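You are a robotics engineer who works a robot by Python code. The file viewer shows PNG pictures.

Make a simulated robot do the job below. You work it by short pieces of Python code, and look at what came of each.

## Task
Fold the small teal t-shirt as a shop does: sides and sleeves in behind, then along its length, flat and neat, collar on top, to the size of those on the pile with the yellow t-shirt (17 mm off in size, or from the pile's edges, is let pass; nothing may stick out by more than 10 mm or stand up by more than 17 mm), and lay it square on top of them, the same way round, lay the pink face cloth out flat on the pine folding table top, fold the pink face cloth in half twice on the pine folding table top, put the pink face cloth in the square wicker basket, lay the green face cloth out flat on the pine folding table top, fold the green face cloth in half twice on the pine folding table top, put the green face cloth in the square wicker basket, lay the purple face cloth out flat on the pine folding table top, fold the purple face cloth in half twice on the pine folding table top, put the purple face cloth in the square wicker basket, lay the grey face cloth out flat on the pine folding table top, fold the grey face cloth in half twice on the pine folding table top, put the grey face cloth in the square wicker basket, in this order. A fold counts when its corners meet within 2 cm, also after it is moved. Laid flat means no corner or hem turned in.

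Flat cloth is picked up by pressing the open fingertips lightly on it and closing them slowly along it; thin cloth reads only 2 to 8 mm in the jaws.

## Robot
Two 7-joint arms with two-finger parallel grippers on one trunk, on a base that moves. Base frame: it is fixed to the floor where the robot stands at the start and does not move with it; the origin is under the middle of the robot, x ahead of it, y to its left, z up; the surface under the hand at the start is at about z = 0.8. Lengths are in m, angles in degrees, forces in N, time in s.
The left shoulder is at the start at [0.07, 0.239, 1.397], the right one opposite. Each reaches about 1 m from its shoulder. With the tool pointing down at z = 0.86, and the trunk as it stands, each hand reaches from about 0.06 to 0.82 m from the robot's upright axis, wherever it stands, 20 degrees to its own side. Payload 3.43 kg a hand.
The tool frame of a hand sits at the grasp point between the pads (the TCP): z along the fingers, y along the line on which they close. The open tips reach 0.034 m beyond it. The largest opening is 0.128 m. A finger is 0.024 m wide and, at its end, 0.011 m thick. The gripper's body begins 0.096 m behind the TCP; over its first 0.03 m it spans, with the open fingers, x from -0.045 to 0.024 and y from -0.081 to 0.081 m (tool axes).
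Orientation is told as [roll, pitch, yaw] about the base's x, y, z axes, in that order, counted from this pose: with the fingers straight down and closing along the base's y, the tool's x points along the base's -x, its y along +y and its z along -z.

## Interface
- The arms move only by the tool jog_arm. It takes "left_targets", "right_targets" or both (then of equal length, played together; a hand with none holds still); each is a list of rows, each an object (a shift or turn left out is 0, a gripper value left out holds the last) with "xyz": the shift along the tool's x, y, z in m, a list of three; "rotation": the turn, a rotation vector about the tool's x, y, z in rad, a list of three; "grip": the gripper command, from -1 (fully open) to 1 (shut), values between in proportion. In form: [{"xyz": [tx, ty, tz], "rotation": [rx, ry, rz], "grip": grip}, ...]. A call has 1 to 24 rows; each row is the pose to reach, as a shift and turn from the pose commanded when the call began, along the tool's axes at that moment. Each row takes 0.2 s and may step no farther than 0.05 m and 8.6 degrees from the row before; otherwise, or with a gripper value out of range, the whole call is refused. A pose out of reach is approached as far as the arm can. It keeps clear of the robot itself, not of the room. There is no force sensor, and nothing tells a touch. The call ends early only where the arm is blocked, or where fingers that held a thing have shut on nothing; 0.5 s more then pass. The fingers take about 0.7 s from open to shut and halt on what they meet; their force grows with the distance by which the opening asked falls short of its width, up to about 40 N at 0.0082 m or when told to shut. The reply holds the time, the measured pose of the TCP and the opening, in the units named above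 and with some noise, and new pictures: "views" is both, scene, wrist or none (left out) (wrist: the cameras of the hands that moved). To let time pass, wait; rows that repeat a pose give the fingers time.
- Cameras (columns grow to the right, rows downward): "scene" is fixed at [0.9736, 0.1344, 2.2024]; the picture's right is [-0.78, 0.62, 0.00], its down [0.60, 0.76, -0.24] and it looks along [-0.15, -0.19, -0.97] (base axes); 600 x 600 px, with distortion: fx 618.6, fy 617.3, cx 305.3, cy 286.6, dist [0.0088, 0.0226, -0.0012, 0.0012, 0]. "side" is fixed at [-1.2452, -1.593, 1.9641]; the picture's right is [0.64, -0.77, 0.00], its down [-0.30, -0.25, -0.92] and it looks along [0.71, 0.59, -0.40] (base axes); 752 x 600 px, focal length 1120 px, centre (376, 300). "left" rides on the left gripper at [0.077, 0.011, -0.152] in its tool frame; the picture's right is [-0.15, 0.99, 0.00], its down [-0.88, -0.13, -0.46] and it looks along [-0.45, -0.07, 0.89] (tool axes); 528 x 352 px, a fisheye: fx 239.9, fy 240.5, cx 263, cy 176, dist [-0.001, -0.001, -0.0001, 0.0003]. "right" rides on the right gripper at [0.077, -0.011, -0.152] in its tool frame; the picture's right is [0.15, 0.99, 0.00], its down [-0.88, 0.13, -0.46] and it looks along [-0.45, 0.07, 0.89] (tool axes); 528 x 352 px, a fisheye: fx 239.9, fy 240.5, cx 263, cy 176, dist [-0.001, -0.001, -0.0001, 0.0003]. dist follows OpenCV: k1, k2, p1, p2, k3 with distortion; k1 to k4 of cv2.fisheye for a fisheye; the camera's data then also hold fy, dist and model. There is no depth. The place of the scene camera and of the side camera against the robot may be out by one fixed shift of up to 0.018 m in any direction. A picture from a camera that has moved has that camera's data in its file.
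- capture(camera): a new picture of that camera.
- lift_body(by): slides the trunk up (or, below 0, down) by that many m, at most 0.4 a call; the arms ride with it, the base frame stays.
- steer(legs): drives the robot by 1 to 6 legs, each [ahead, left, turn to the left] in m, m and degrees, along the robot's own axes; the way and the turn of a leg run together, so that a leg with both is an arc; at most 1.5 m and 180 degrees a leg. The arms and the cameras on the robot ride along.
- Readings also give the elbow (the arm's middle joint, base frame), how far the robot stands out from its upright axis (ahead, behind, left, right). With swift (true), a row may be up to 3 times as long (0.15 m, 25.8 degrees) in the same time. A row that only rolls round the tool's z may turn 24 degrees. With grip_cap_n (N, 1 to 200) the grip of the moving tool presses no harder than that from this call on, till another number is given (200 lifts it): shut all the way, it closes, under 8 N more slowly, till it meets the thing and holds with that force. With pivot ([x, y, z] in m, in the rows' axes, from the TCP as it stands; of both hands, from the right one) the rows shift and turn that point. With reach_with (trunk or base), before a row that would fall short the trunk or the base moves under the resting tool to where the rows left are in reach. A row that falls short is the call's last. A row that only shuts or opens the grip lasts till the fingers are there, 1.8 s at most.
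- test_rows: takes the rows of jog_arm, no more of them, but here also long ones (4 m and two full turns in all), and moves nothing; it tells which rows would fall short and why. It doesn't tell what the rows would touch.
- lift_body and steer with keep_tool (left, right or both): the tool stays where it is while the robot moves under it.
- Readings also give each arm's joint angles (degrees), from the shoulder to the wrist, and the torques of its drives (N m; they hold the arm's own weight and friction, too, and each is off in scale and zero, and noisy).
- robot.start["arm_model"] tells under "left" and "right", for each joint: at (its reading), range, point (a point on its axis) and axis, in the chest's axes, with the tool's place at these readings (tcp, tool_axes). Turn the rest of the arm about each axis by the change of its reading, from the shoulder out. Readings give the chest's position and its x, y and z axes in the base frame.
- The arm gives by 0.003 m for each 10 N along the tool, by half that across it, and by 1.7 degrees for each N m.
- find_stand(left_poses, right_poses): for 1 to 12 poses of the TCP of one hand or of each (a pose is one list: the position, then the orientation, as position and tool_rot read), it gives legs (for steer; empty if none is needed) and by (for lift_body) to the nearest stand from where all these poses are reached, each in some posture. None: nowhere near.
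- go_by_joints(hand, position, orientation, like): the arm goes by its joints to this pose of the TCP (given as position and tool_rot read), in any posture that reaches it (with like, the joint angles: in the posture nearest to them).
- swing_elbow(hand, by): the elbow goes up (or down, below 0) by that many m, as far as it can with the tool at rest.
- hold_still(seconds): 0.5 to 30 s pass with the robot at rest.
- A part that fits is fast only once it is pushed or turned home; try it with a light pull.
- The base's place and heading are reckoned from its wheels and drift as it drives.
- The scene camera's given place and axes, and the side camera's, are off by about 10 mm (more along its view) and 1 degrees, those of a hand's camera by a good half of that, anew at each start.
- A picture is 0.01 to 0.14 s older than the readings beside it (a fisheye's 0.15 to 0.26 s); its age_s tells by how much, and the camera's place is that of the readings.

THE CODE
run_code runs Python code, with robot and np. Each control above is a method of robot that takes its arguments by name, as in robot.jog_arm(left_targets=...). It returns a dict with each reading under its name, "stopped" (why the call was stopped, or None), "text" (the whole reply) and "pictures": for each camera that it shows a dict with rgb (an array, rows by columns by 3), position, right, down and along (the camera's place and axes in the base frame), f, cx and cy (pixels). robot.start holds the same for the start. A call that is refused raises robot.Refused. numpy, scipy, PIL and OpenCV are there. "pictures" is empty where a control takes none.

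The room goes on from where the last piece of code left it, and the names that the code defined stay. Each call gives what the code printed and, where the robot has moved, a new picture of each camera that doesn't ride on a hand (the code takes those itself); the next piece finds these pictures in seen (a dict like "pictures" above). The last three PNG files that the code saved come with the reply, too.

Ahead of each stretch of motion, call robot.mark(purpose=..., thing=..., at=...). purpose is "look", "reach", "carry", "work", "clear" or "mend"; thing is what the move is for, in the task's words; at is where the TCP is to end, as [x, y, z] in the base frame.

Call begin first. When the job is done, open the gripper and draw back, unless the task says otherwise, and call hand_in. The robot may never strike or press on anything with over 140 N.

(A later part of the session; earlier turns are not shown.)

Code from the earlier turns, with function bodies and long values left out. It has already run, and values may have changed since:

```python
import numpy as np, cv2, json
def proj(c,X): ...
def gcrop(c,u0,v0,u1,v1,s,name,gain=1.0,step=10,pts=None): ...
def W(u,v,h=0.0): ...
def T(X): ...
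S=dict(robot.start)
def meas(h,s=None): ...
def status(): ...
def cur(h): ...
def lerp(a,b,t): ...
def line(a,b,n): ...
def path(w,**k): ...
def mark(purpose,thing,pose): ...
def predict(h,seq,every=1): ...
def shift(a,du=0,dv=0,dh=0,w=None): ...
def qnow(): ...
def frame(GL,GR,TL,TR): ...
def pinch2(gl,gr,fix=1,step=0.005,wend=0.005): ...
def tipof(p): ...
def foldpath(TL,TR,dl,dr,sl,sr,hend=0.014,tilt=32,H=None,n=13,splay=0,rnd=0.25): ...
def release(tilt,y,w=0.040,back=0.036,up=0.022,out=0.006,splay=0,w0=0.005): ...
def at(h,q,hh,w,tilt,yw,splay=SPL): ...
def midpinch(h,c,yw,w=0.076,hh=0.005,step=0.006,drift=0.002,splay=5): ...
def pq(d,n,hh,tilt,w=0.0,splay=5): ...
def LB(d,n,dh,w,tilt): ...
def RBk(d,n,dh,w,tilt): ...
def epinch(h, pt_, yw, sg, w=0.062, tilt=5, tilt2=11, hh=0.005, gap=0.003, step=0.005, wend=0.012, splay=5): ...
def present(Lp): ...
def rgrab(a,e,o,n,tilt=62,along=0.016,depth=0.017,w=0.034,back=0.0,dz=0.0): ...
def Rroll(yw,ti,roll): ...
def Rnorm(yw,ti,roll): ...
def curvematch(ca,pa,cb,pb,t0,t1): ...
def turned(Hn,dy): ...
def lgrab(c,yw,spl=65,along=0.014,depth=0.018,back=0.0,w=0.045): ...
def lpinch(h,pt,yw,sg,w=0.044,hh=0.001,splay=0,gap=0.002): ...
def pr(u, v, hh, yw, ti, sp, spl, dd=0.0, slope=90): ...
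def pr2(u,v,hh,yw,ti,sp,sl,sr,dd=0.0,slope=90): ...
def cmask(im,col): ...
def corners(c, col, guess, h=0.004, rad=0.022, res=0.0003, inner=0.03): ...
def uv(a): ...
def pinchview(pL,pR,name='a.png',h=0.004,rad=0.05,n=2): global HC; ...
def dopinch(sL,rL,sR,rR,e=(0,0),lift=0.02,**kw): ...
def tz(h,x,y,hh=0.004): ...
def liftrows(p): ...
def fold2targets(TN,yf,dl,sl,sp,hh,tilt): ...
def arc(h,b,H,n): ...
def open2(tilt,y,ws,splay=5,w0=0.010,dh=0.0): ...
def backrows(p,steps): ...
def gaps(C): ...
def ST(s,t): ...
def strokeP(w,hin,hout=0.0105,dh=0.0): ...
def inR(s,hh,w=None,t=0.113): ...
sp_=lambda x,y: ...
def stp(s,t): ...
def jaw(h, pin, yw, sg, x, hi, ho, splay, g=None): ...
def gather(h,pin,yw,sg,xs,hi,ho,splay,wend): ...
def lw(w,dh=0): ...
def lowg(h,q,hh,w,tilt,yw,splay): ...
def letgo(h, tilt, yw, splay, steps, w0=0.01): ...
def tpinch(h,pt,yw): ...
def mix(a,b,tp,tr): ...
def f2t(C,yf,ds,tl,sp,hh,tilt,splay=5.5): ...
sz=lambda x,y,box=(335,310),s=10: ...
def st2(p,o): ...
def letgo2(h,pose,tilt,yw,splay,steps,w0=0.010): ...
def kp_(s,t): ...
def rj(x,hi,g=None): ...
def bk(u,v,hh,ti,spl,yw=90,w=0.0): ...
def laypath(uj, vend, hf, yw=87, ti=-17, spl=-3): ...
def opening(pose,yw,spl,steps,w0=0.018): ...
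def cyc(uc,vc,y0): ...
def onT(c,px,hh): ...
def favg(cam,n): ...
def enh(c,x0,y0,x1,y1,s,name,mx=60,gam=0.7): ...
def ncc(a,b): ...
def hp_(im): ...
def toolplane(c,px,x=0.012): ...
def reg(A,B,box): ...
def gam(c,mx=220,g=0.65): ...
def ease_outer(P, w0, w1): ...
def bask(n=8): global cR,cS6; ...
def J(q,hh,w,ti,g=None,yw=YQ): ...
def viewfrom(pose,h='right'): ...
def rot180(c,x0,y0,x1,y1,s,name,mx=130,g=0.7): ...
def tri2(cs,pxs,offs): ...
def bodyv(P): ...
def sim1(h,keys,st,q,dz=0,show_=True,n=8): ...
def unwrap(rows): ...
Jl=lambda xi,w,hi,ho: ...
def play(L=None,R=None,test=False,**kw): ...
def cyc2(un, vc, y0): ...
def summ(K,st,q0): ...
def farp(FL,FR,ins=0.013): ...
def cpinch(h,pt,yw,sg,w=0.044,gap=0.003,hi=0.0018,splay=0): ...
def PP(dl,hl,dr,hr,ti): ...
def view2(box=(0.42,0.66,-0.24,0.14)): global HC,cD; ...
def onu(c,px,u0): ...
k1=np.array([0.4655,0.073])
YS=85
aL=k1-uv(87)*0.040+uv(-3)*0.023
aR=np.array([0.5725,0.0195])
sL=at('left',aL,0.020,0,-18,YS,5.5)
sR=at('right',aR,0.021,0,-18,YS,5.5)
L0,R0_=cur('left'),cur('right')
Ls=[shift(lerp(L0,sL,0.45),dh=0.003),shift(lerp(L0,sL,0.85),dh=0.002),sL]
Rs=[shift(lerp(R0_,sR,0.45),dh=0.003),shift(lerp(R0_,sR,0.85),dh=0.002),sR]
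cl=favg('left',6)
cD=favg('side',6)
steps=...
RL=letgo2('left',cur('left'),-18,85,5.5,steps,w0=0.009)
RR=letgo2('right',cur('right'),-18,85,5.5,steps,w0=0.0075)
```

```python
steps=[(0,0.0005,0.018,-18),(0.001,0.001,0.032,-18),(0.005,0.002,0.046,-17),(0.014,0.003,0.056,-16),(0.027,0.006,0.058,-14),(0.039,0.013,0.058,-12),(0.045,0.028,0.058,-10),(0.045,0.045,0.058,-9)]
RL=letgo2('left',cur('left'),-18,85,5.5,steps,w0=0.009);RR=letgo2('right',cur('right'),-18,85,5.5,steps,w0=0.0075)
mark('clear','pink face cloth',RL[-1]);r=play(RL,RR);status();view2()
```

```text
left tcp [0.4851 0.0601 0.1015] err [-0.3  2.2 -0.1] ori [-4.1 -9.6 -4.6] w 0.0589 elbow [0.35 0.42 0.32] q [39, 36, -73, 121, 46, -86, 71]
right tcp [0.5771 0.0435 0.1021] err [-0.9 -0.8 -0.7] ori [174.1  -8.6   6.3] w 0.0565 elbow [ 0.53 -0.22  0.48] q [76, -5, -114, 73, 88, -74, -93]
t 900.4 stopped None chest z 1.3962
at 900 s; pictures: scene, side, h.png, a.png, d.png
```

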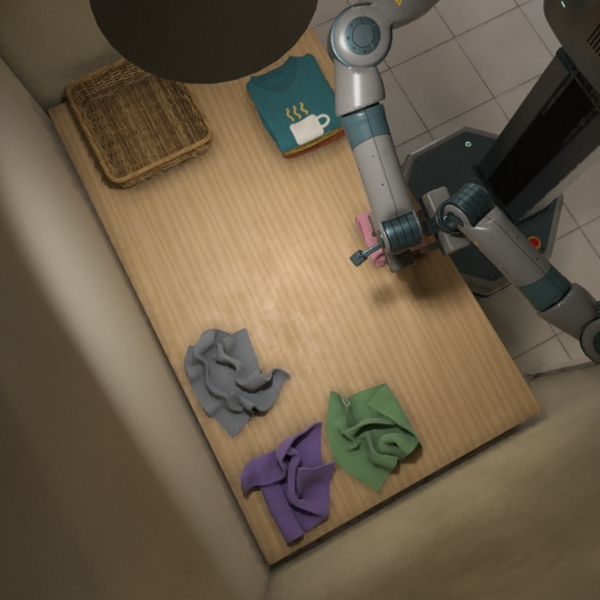

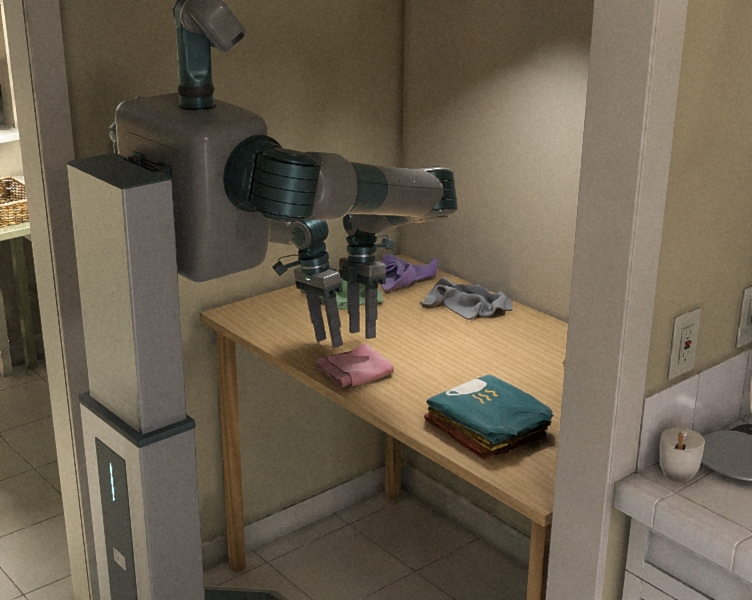

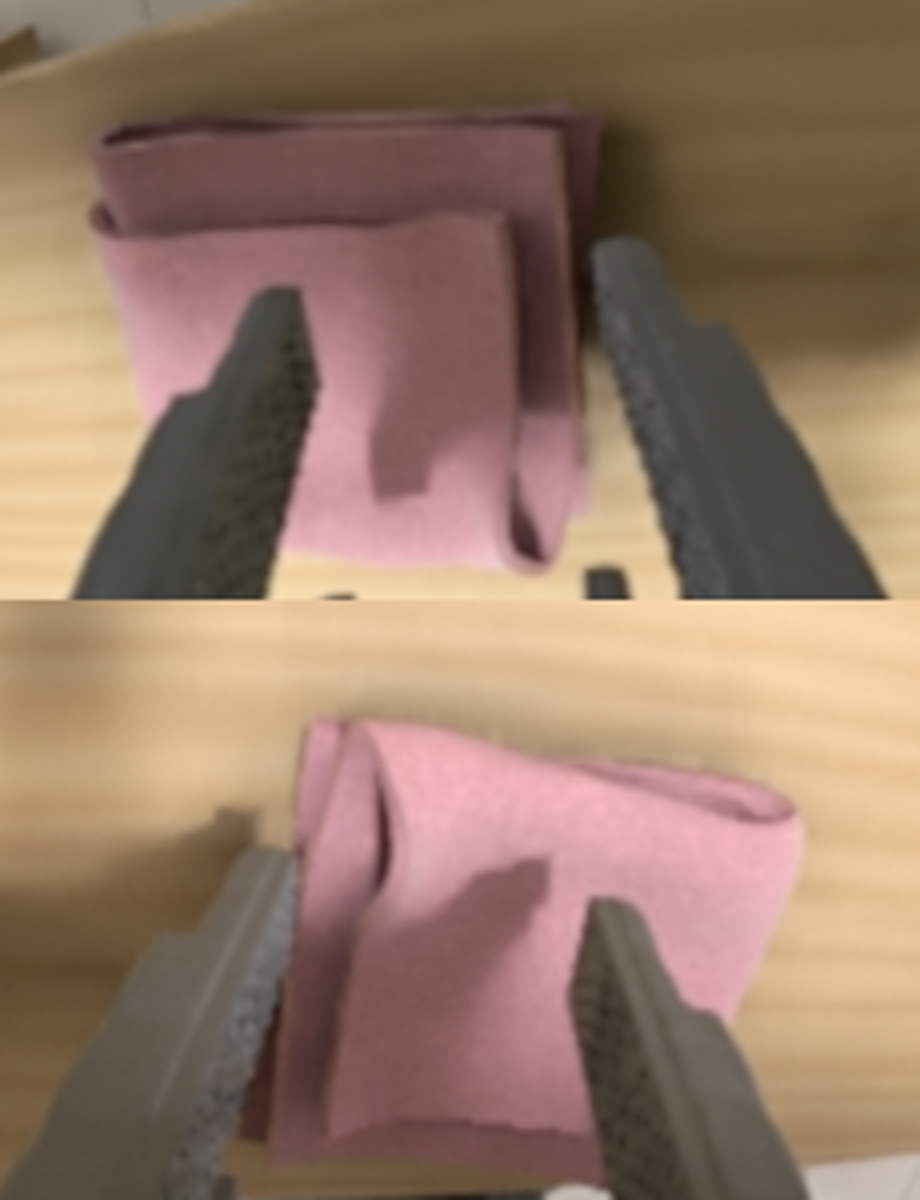

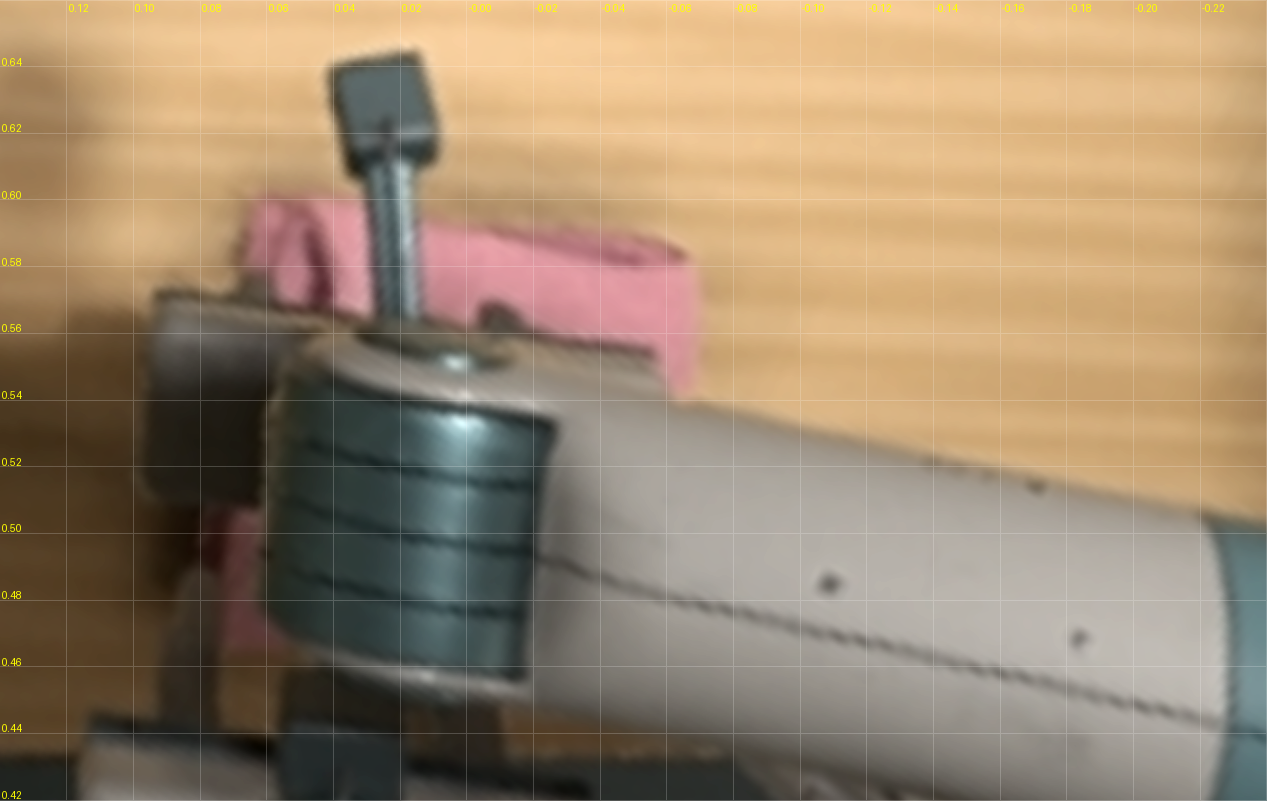

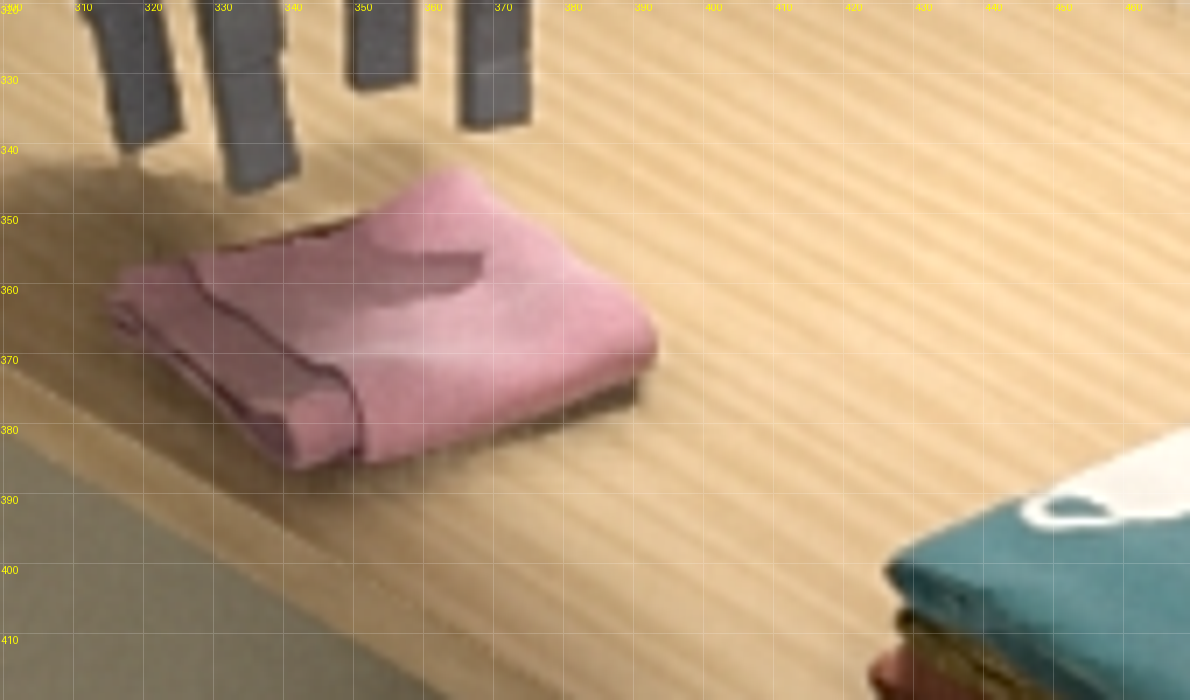

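```python
HC={h:favg(h,12) for h in('left','right')}
gcrop(gam(HC['left'],150,0.7),255,90,320,150,16,'e.png',1.0,5)
gcrop(gam(HC['right'],200,0.7),195,190,260,240,16,'f.png',1.0,5)
cD=favg('side',12);gcrop(gam(cD,200,0.7),305,340,360,392,18,'d.png',1.0,5)
for nm,a,b in(('k2',(300.3,109),(209.5,214)),('k3',(289.5,111.7),(217.5,221)),('k4',(276.7,132.7),(232,214))):
    print(nm,tri2([HC['left'],HC['right']],[a,b],[(0,0),(0,0)]))
```

```text
k2 (array([0.4691, 0.0851, 0.0137]), [0.0025, 0.0025])
k3 (array([0.4669, 0.0754, 0.0239]), [0.0025, 0.0025])
k4 (array([0.4835, 0.0592, 0.0299]), [0.0036, 0.0036])
at 900 s; pictures: e.png, f.png, d.png
```

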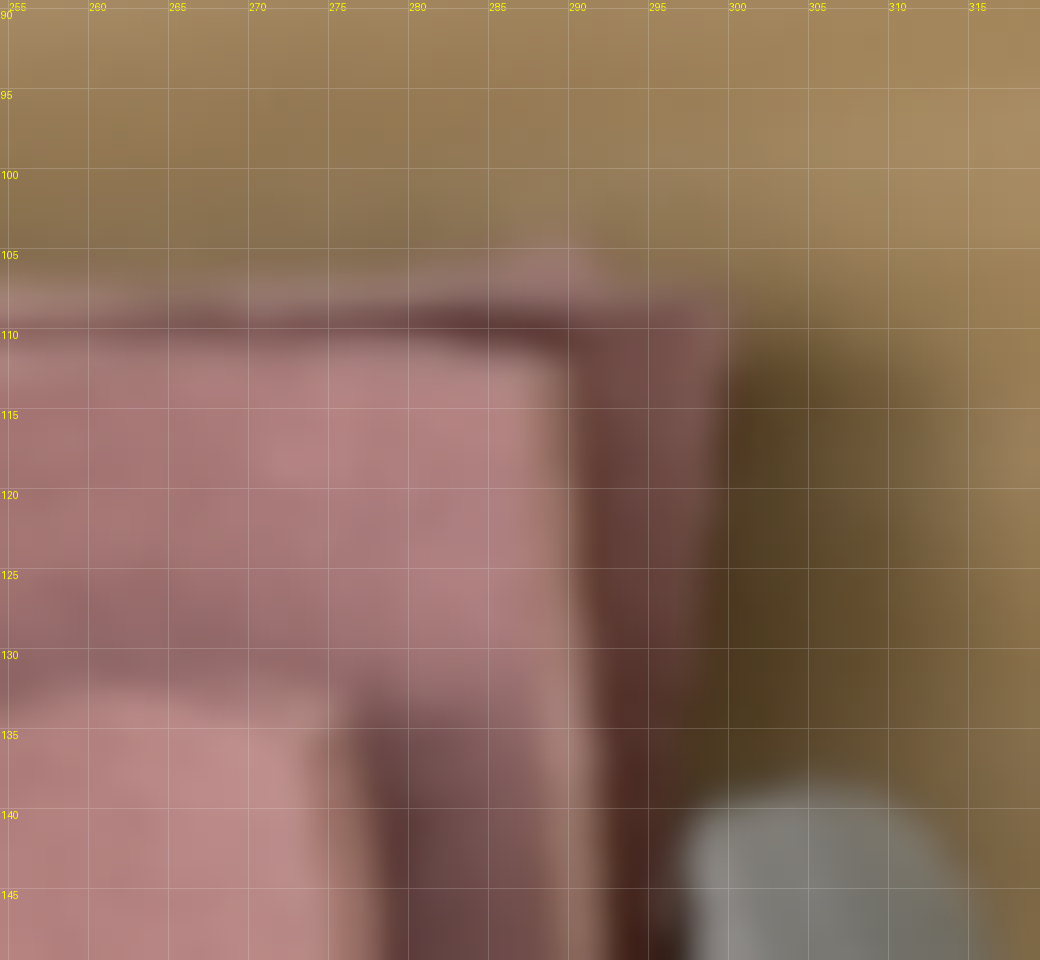

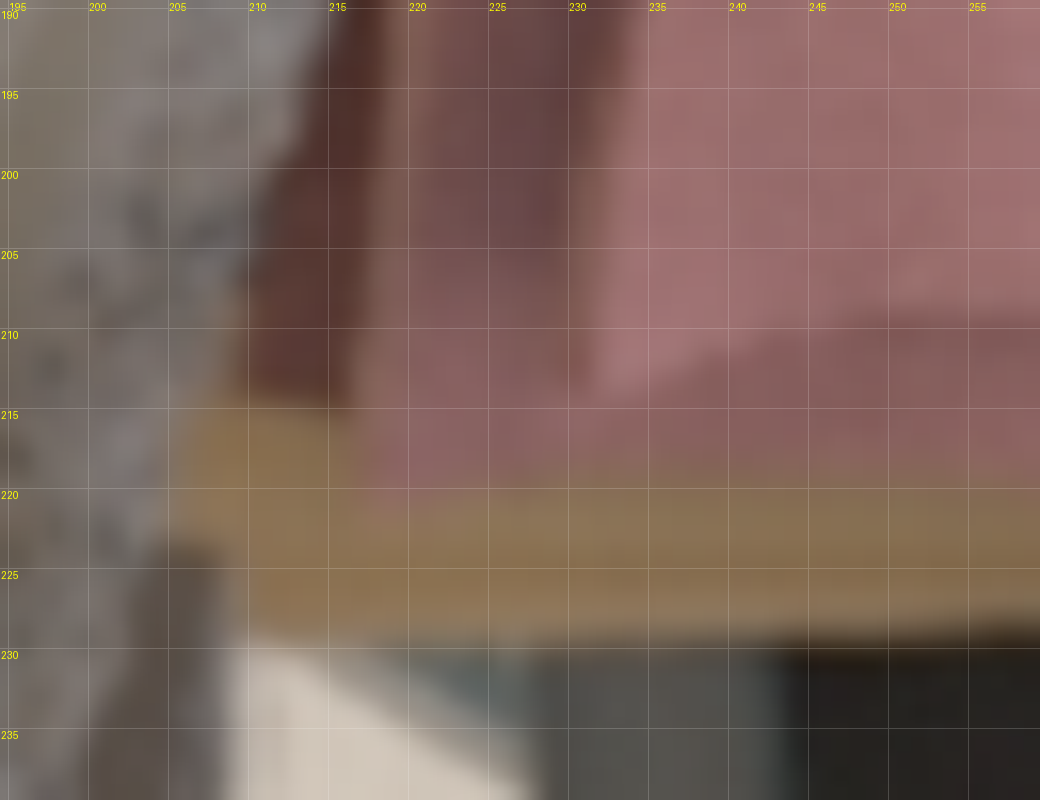

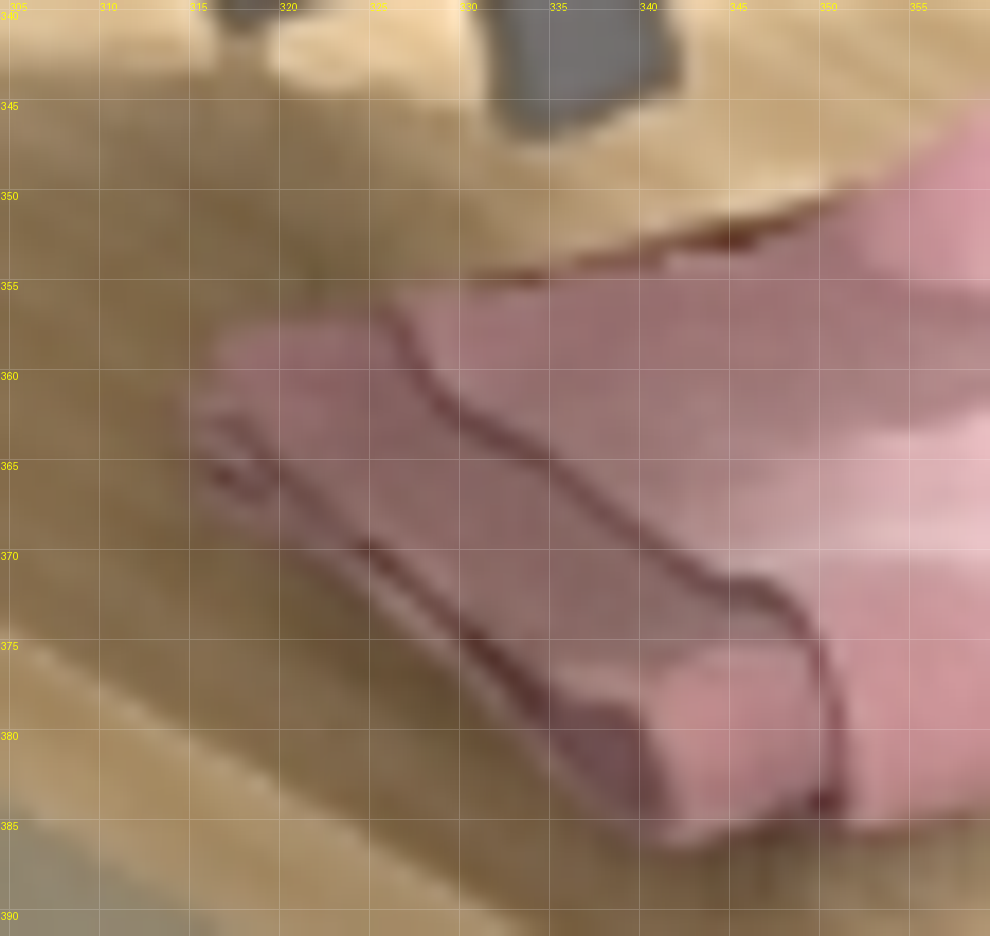

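```python
print([ (j['range']) for j in robot.start['arm_model']['left']['joints']] if 'joints' in robot.start['arm_model']['left'] else robot.start['arm_model']['left'])
Lp={'k1':(290,104.7),'k2':(300.3,108.5),'k3':(289.7,111.5),'k4':(276.5,133)}
Rp_={'k2':(208.8,214.3),'k3':(217,221.3),'k4':(230.5,214.5)}
Dp={'k1':(315,367),'k2':(314.5,361),'k3':(316.3,357.5),'k4':(326,355.5)}
for k in Rp_:
    X,res=tri2([HC['left'],HC['right']],[Lp[k],Rp_[k]],[(0,0),(0,0)]);print(k,X,res,proj(cD,W(*X)).round(1),Dp[k])
for k in Lp: print(k,tri2([HC['left'],cD],[Lp[k],Dp[k]],[(0,0),(0,0)]))
print(T(cD['position']),T(HC['left']['position']),T(HC['right']['position']))
gcrop(gam(HC['left'],200,0.7),165,95,310,230,8,'e.png',1.0,10)
gcrop(gam(HC['right'],240,0.9),200,100,360,230,7,'f.png',1.0,10)
gcrop(gam(cD,220,0.8),305,335,400,392,12,'d.png',1.0,5)
```

```text
{'at': [41.98, 22.72, -25.03, 84.91, 36.76, -114.82, 23.13], 'range': [[-66.0, 170.0], [-23.0, 147.0], [-147.0, 147.0], [20.0, 144.0], [-164.0, 164.0], [-115.0, 115.0], [-172.0, 172.0]], 'point': [[0.0642, 0.1637, 0.0006], [0.0642, 0.2398, 0.0006], [0.1439, 0.2894, -0.0873], [0.3552, 0.3925, -0.2762], [0.4628, 0.368, -0.2541], [0.6534, 0.2868, -0.1567], [0.6538, 0.2868, -0.2117]], 'axis': [[0.0, -1.0, 0.0003], [0.7406, 0.0002, 0.6719], [-0.6198, -0.386, 0.6833], [-0.0783, -0.8359, -0.5432], [-0.8328, 0.3544, -0.4253], [-0.3907, -0.9205, -0.002], [-0.0064, 0.0006, 1.0]], 'slides': [False, False, False, False, False, False, False], 'tcp': [0.655, 0.2867, -0.3927], 'tool_axes': [[-1.0, -0.0023, -0.0064], [-0.0023, 1.0, -0.0006], [0.0064, -0.0006, -1.0]]}
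k2 [0.4686 0.0856 0.0137] [0.0021, 0.0021] [[314.  361.6]] (314.5, 361)
k3 [0.4666 0.0759 0.0242] [0.0023, 0.0023] [[315.8 359.2]] (316.3, 357.5)
k4 [0.4834 0.06   0.0308] [0.0027, 0.0027] [[325.7 356.9]] (326, 355.5)
k1 (array([0.4659, 0.0779, 0.0036]), [0.0005, 0.0005])
k2 (array([0.4699, 0.0872, 0.0138]), [0.0011, 0.0011])
k3 (array([0.4676, 0.0777, 0.0269]), [0.0017, 0.0017])
k4 (array([0.4845, 0.0624, 0.0325]), [0.0016, 0.0016])
[-0.93330077 -1.80481121  1.17216134] [0.39875931 0.10145452 0.23625424] [0.66835848 0.06309531 0.23163687]
at 900 s; pictures: e.png, f.png, d.png
```

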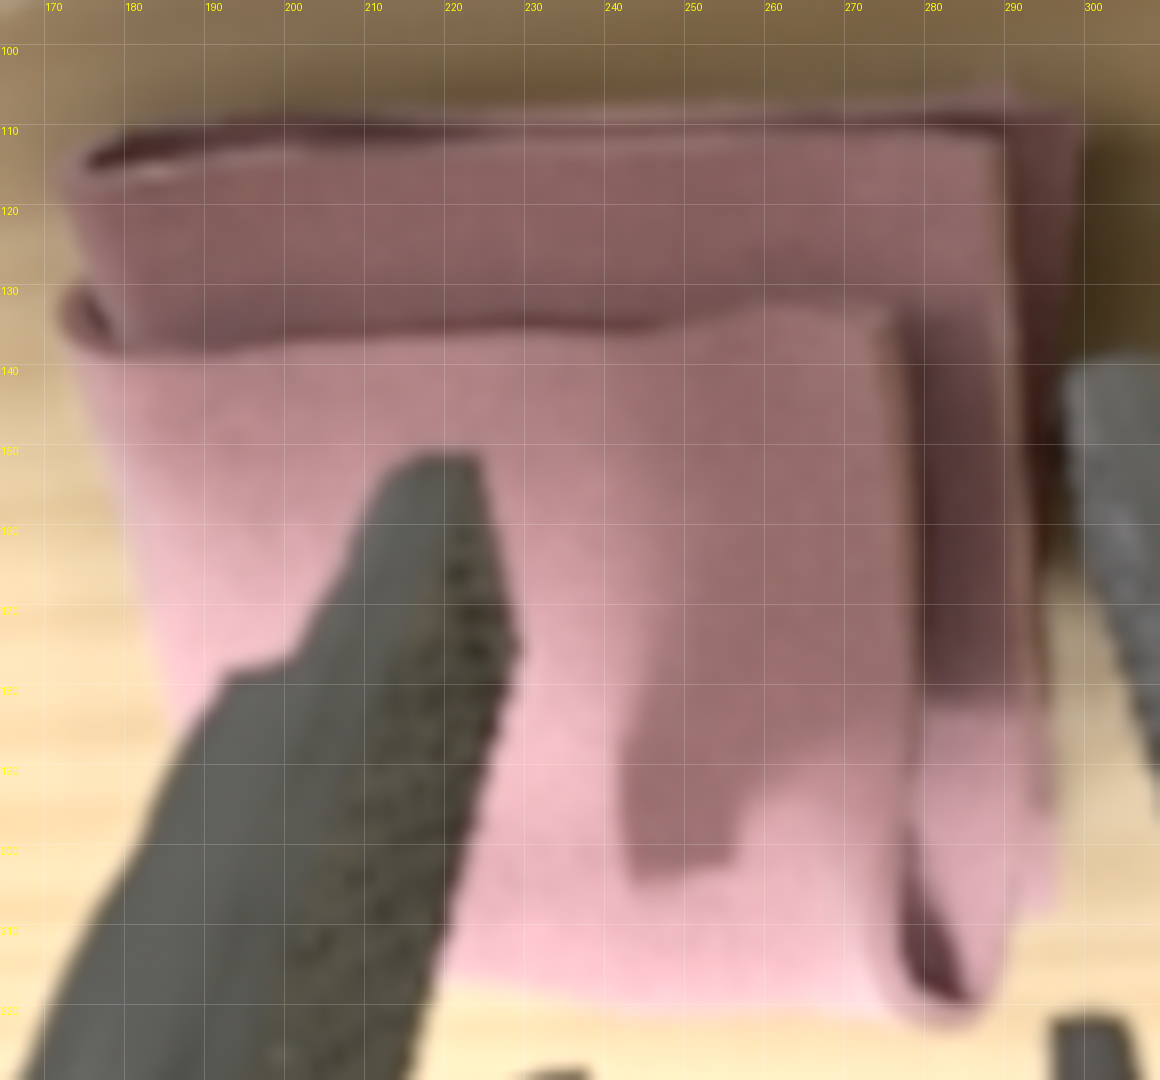

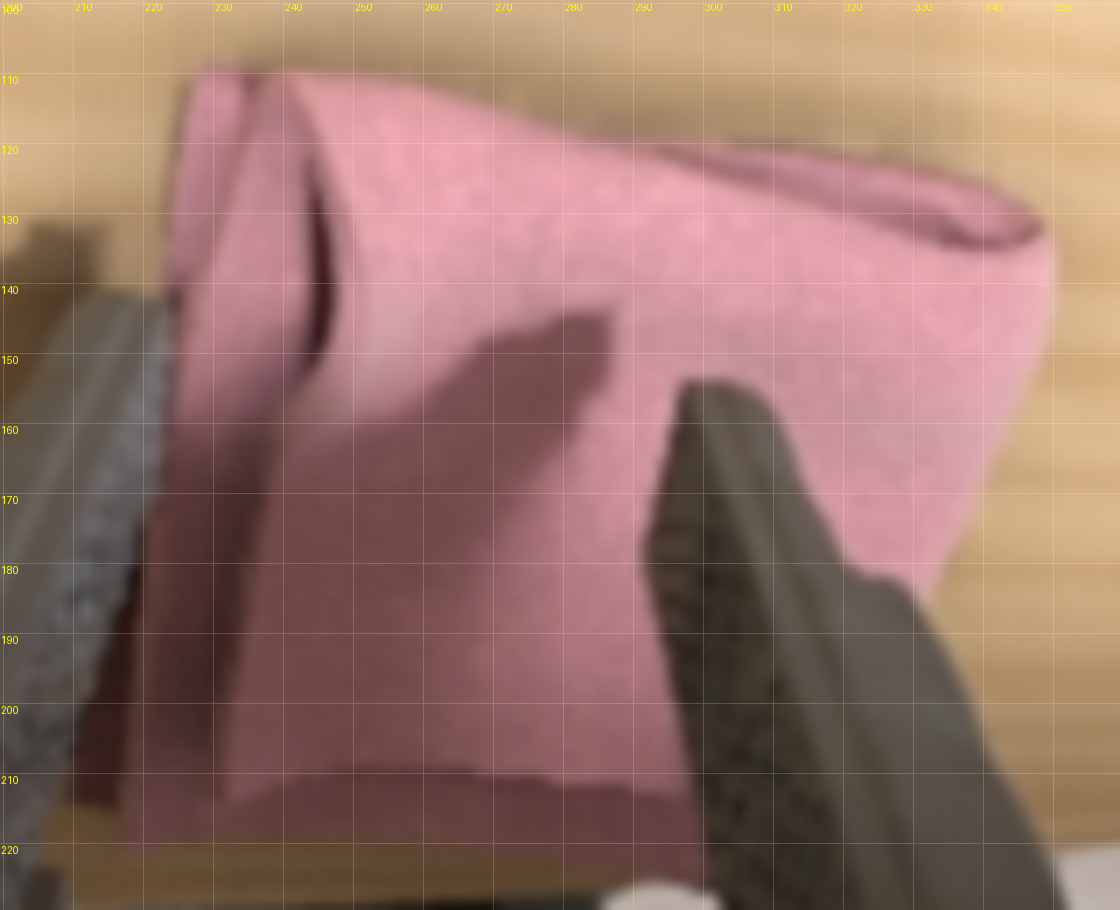

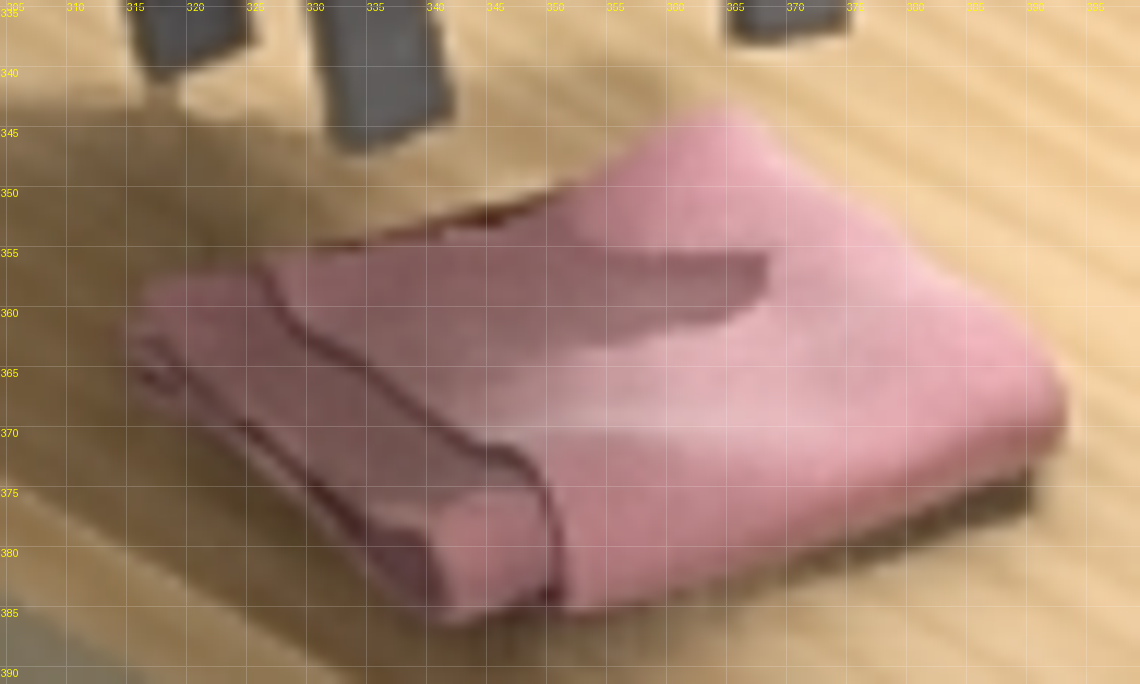

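```python
for px,hh in(((277.5,142),0.030),((278.5,155),0.030),((290.5,125),0.024),((291.5,140),0.024),((292.5,152),0.023)): print(px,onT(HC['left'],px,hh).round(4))
pin4=np.array([0.4935,0.0405]);xs=np.array([0.029,0.024,0.019,0.0145]);hi=0.0158
sL,rL=gather('left',pin4,85,1,xs,hi,hi+xs*np.sin(np.radians(6)),5.5,0.005)
for p in [sL]+rL: print(T(p[0]+p[1]@np.array([0,max(p[2],0.005)/2,0.034])).round(4),T(p[0]+p[1]@np.array([0,-max(p[2],0.005)/2,0.034])).round(4),round(p[2],4))
aL=path([cur('left'),shift(sL,dh=0.035),shift(sL,dh=0.018),sL],step=0.014)
aR=line(cur('right'),shift(cur('right'),0.025,0,0.01),4)
predict('left',aL+rL);play(aL+rL,aR,test=True)
```

```text
(277.5, 142) [0.4932 0.0616 0.03  ]
(278.5, 155) [0.5073 0.0597 0.03  ]
(290.5, 125) [0.4803 0.0764 0.024 ]
(291.5, 140) [0.496  0.0745 0.024 ]
(292.5, 152) [0.5097 0.073  0.023 ]
[0.496  0.0692 0.0188] [0.4935 0.0405 0.0158] 0.029
[0.4956 0.0643 0.0183] [0.4935 0.0405 0.0158] 0.024
[0.4951 0.0593 0.0178] [0.4935 0.0405 0.0158] 0.019
[0.4948 0.0549 0.0173] [0.4935 0.0405 0.0158] 0.0145
[0.4941 0.0469 0.0165] [0.4936 0.042  0.016 ] 0.0
[0.4939 0.0455 0.0163] [0.4935 0.0405 0.0158] 0.0
left elbow v range 0.34 0.4 h min 0.3 end [0.38 0.34 0.3 ] q [40, 25, -81, 110, 37, -96, 74] res 0.0001
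test 11 rows: every row is in reach
at 900 s; pictures: scene, side
```

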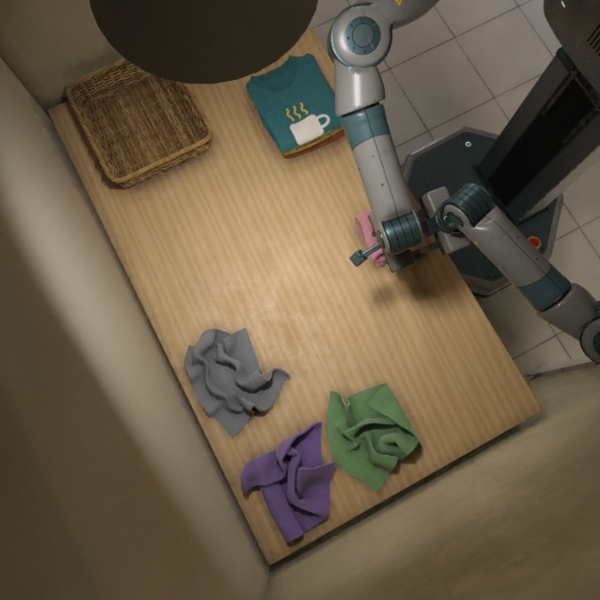

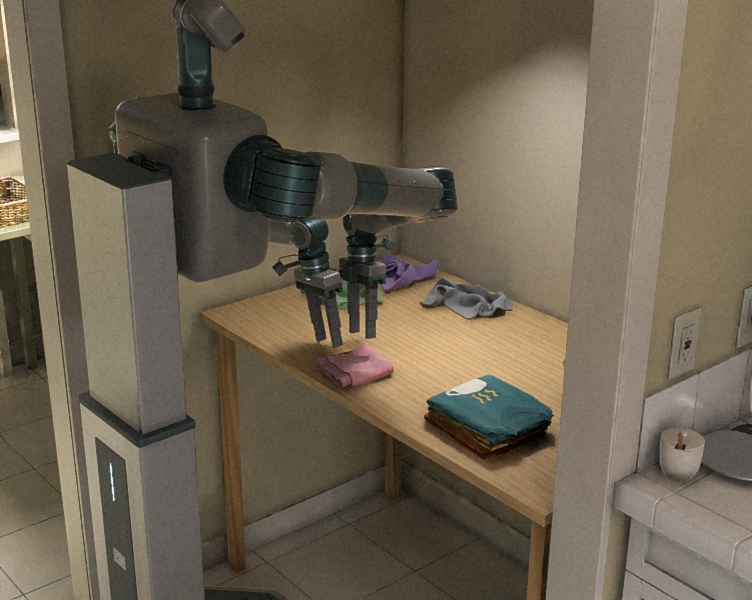

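```python
pin4=np.array([0.4935,0.0385])
sL,rL=gather('left',pin4,85,1,xs,hi,hi+xs*np.sin(np.radians(6)),5.5,0.005)
aL=path([cur('left'),shift(sL,dh=0.035),shift(sL,dh=0.018),sL],step=0.014)
mark('mend','pink face cloth',sL);r=play(aL,aR);status()
def v3(n=8,bl=(215,85,335,165),br=(195,130,300,230),bd=(305,335,375,392)):
    global HC,cD
    HC={h:favg(h,n) for h in('left','right')};cD=favg('side',n)
    gcrop(gam(HC['left'],170,0.7),*bl,10,'e.png',1.0,5)
    gcrop(gam(HC['right'],220,0.8),*br,10,'f.png',1.0,5)
    gcrop(gam(cD,200,0.75),*bd,14,'d.png',1.0,5)
v3()
```

```text
left tcp [0.4909 0.0509 0.0521] err [-0.3  1.3  1.1] ori [-5.5  5.2 -5.9] w 0.0351 elbow [0.38 0.36 0.3 ] q [41, 27, -81, 112, 37, -96, 74]
right tcp [0.6016 0.0427 0.1125] err [-1.4 -1.6 -0.3] ori [174.1  -8.6   6.3] w 0.0565 elbow [ 0.54 -0.22  0.49] q [77, -6, -114, 69, 90, -74, -97]
t 902.2 stopped None chest z 1.396
at 902 s; pictures: scene, side, e.png, f.png, d.png
```

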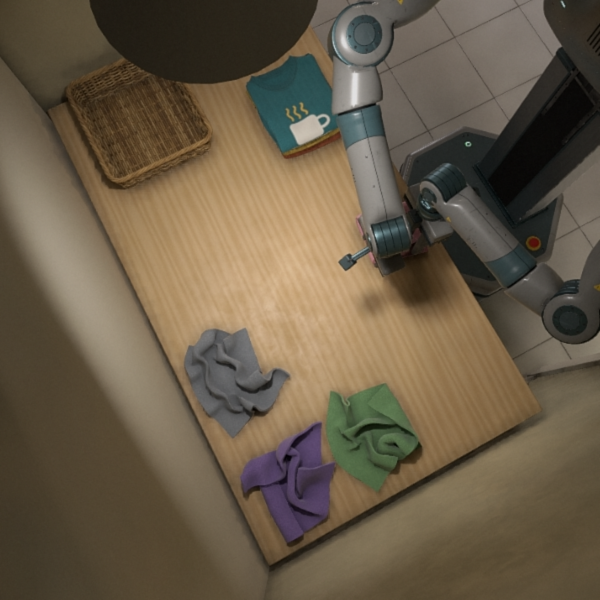

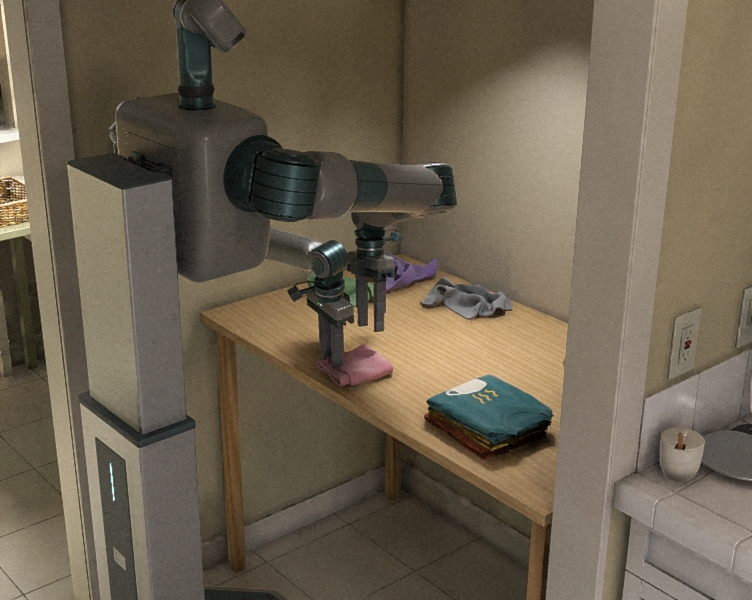

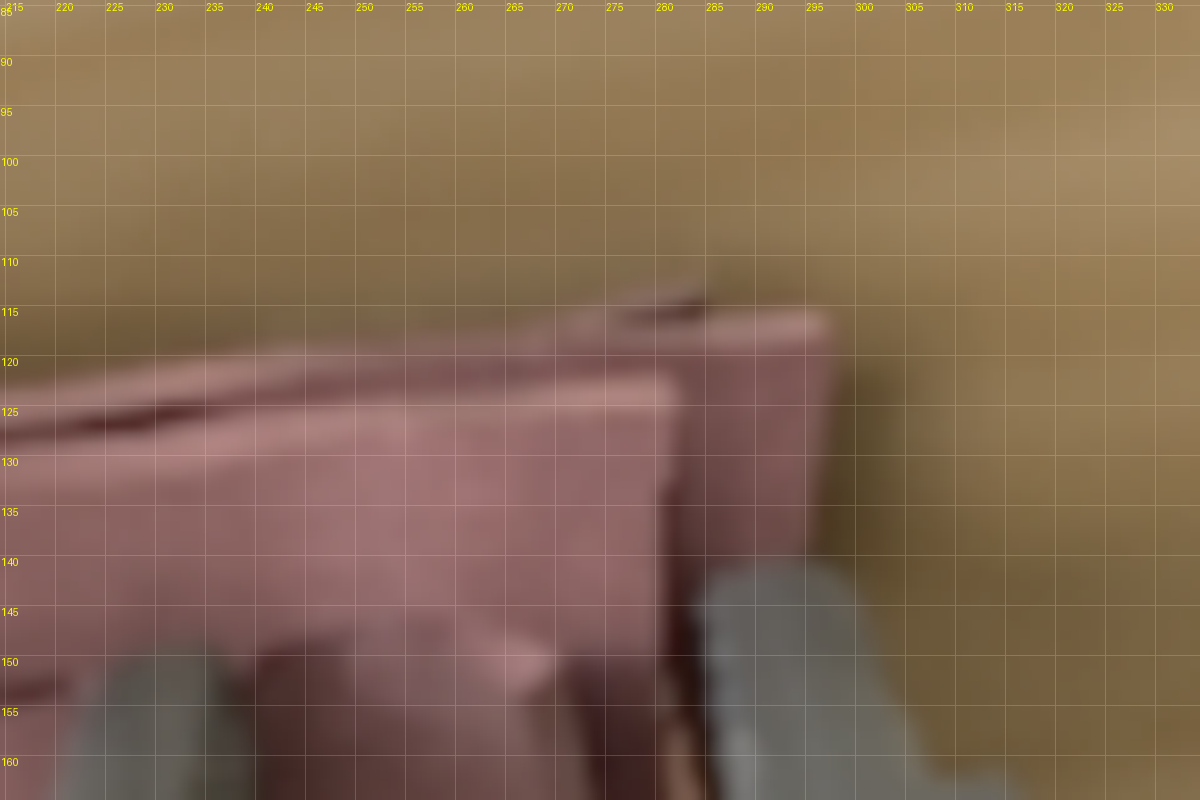

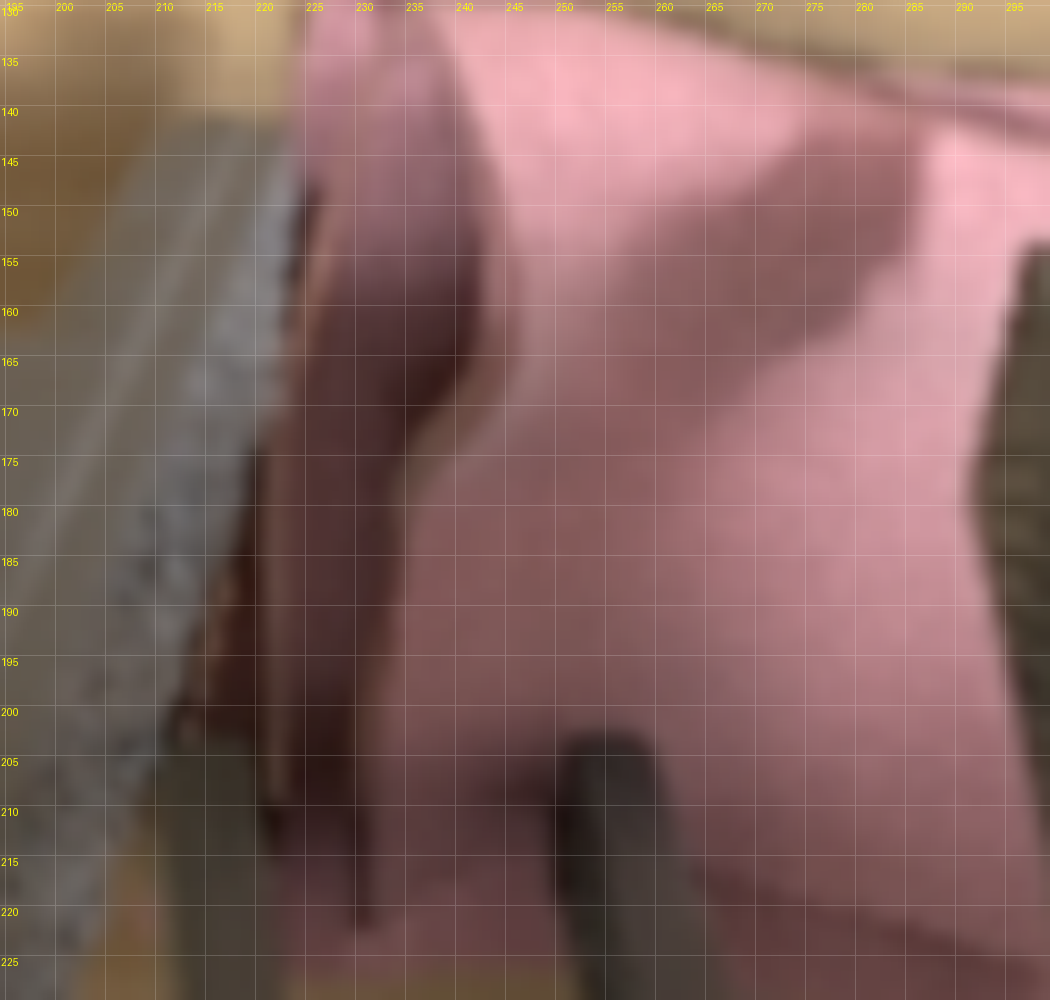

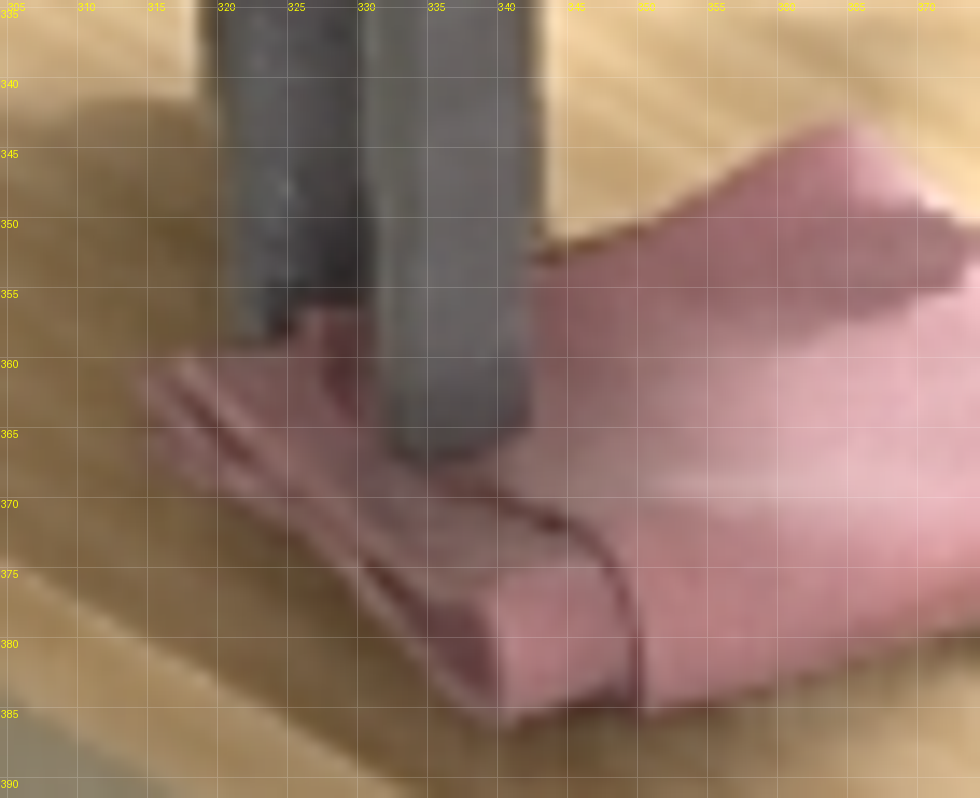

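```python
print('k3',tri2([HC['left'],cD],[(281.5,122.8),(317.3,359.7)],[(0,0),(0,0)]))
print('k4',tri2([HC['left'],cD],[(269.5,151),(326.3,356.7)],[(0,0),(0,0)]))
print('k2',tri2([HC['left'],cD],[(297,116),(314.3,361)],[(0,0),(0,0)]))
print('k1',tri2([HC['left'],cD],[(285,113),(315,367)],[(0,0),(0,0)]))
r=robot.capture(camera='left');print({k:v for k,v in r.items() if 'width' in k})
p,R=meas('left');w=S['left_width']
for sy in(1,-1):
    for sx in(0.012,-0.012):
        X=p+R@np.array([sx,sy*w/2,0.034]);print(T(X).round(4),proj(HC['left'],X).round(1),proj(HC['right'],X).round(1),proj(cD,X).round(1))
gcrop(gam(HC['left'],150,0.7),215,130,325,215,11,'e.png',1.0,5)
gcrop(gam(HC['right'],150,0.7),195,180,275,260,13,'f.png',1.0,5)
```

```text
k3 (array([0.4684, 0.0741, 0.0227]), [0.001, 0.001])
k4 (array([0.4846, 0.0601, 0.0307]), [0.0007, 0.0007])
k2 (array([0.4698, 0.0882, 0.0135]), [0.0012, 0.0012])
k1 (array([0.468 , 0.0814, 0.0014]), [0.0, 0.0])
{}
[0.4841 0.0725 0.019 ] [[282.4 140.9]] [[217.3 216.6]] [[322.7 359.6]]
[0.5079 0.0702 0.0213] [[285.7 167.9]] [[218.2 203.3]] [[331.3 356.2]]
[0.481  0.0377 0.0156] [[239. 147.]] [[244.4 215.5]] [[330.8 366.4]]
[0.5048 0.0354 0.0178] [[244.3 173.4]] [[246.8 202.5]] [[339.5 363. ]]
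at 902 s; pictures: e.png, f.png
```

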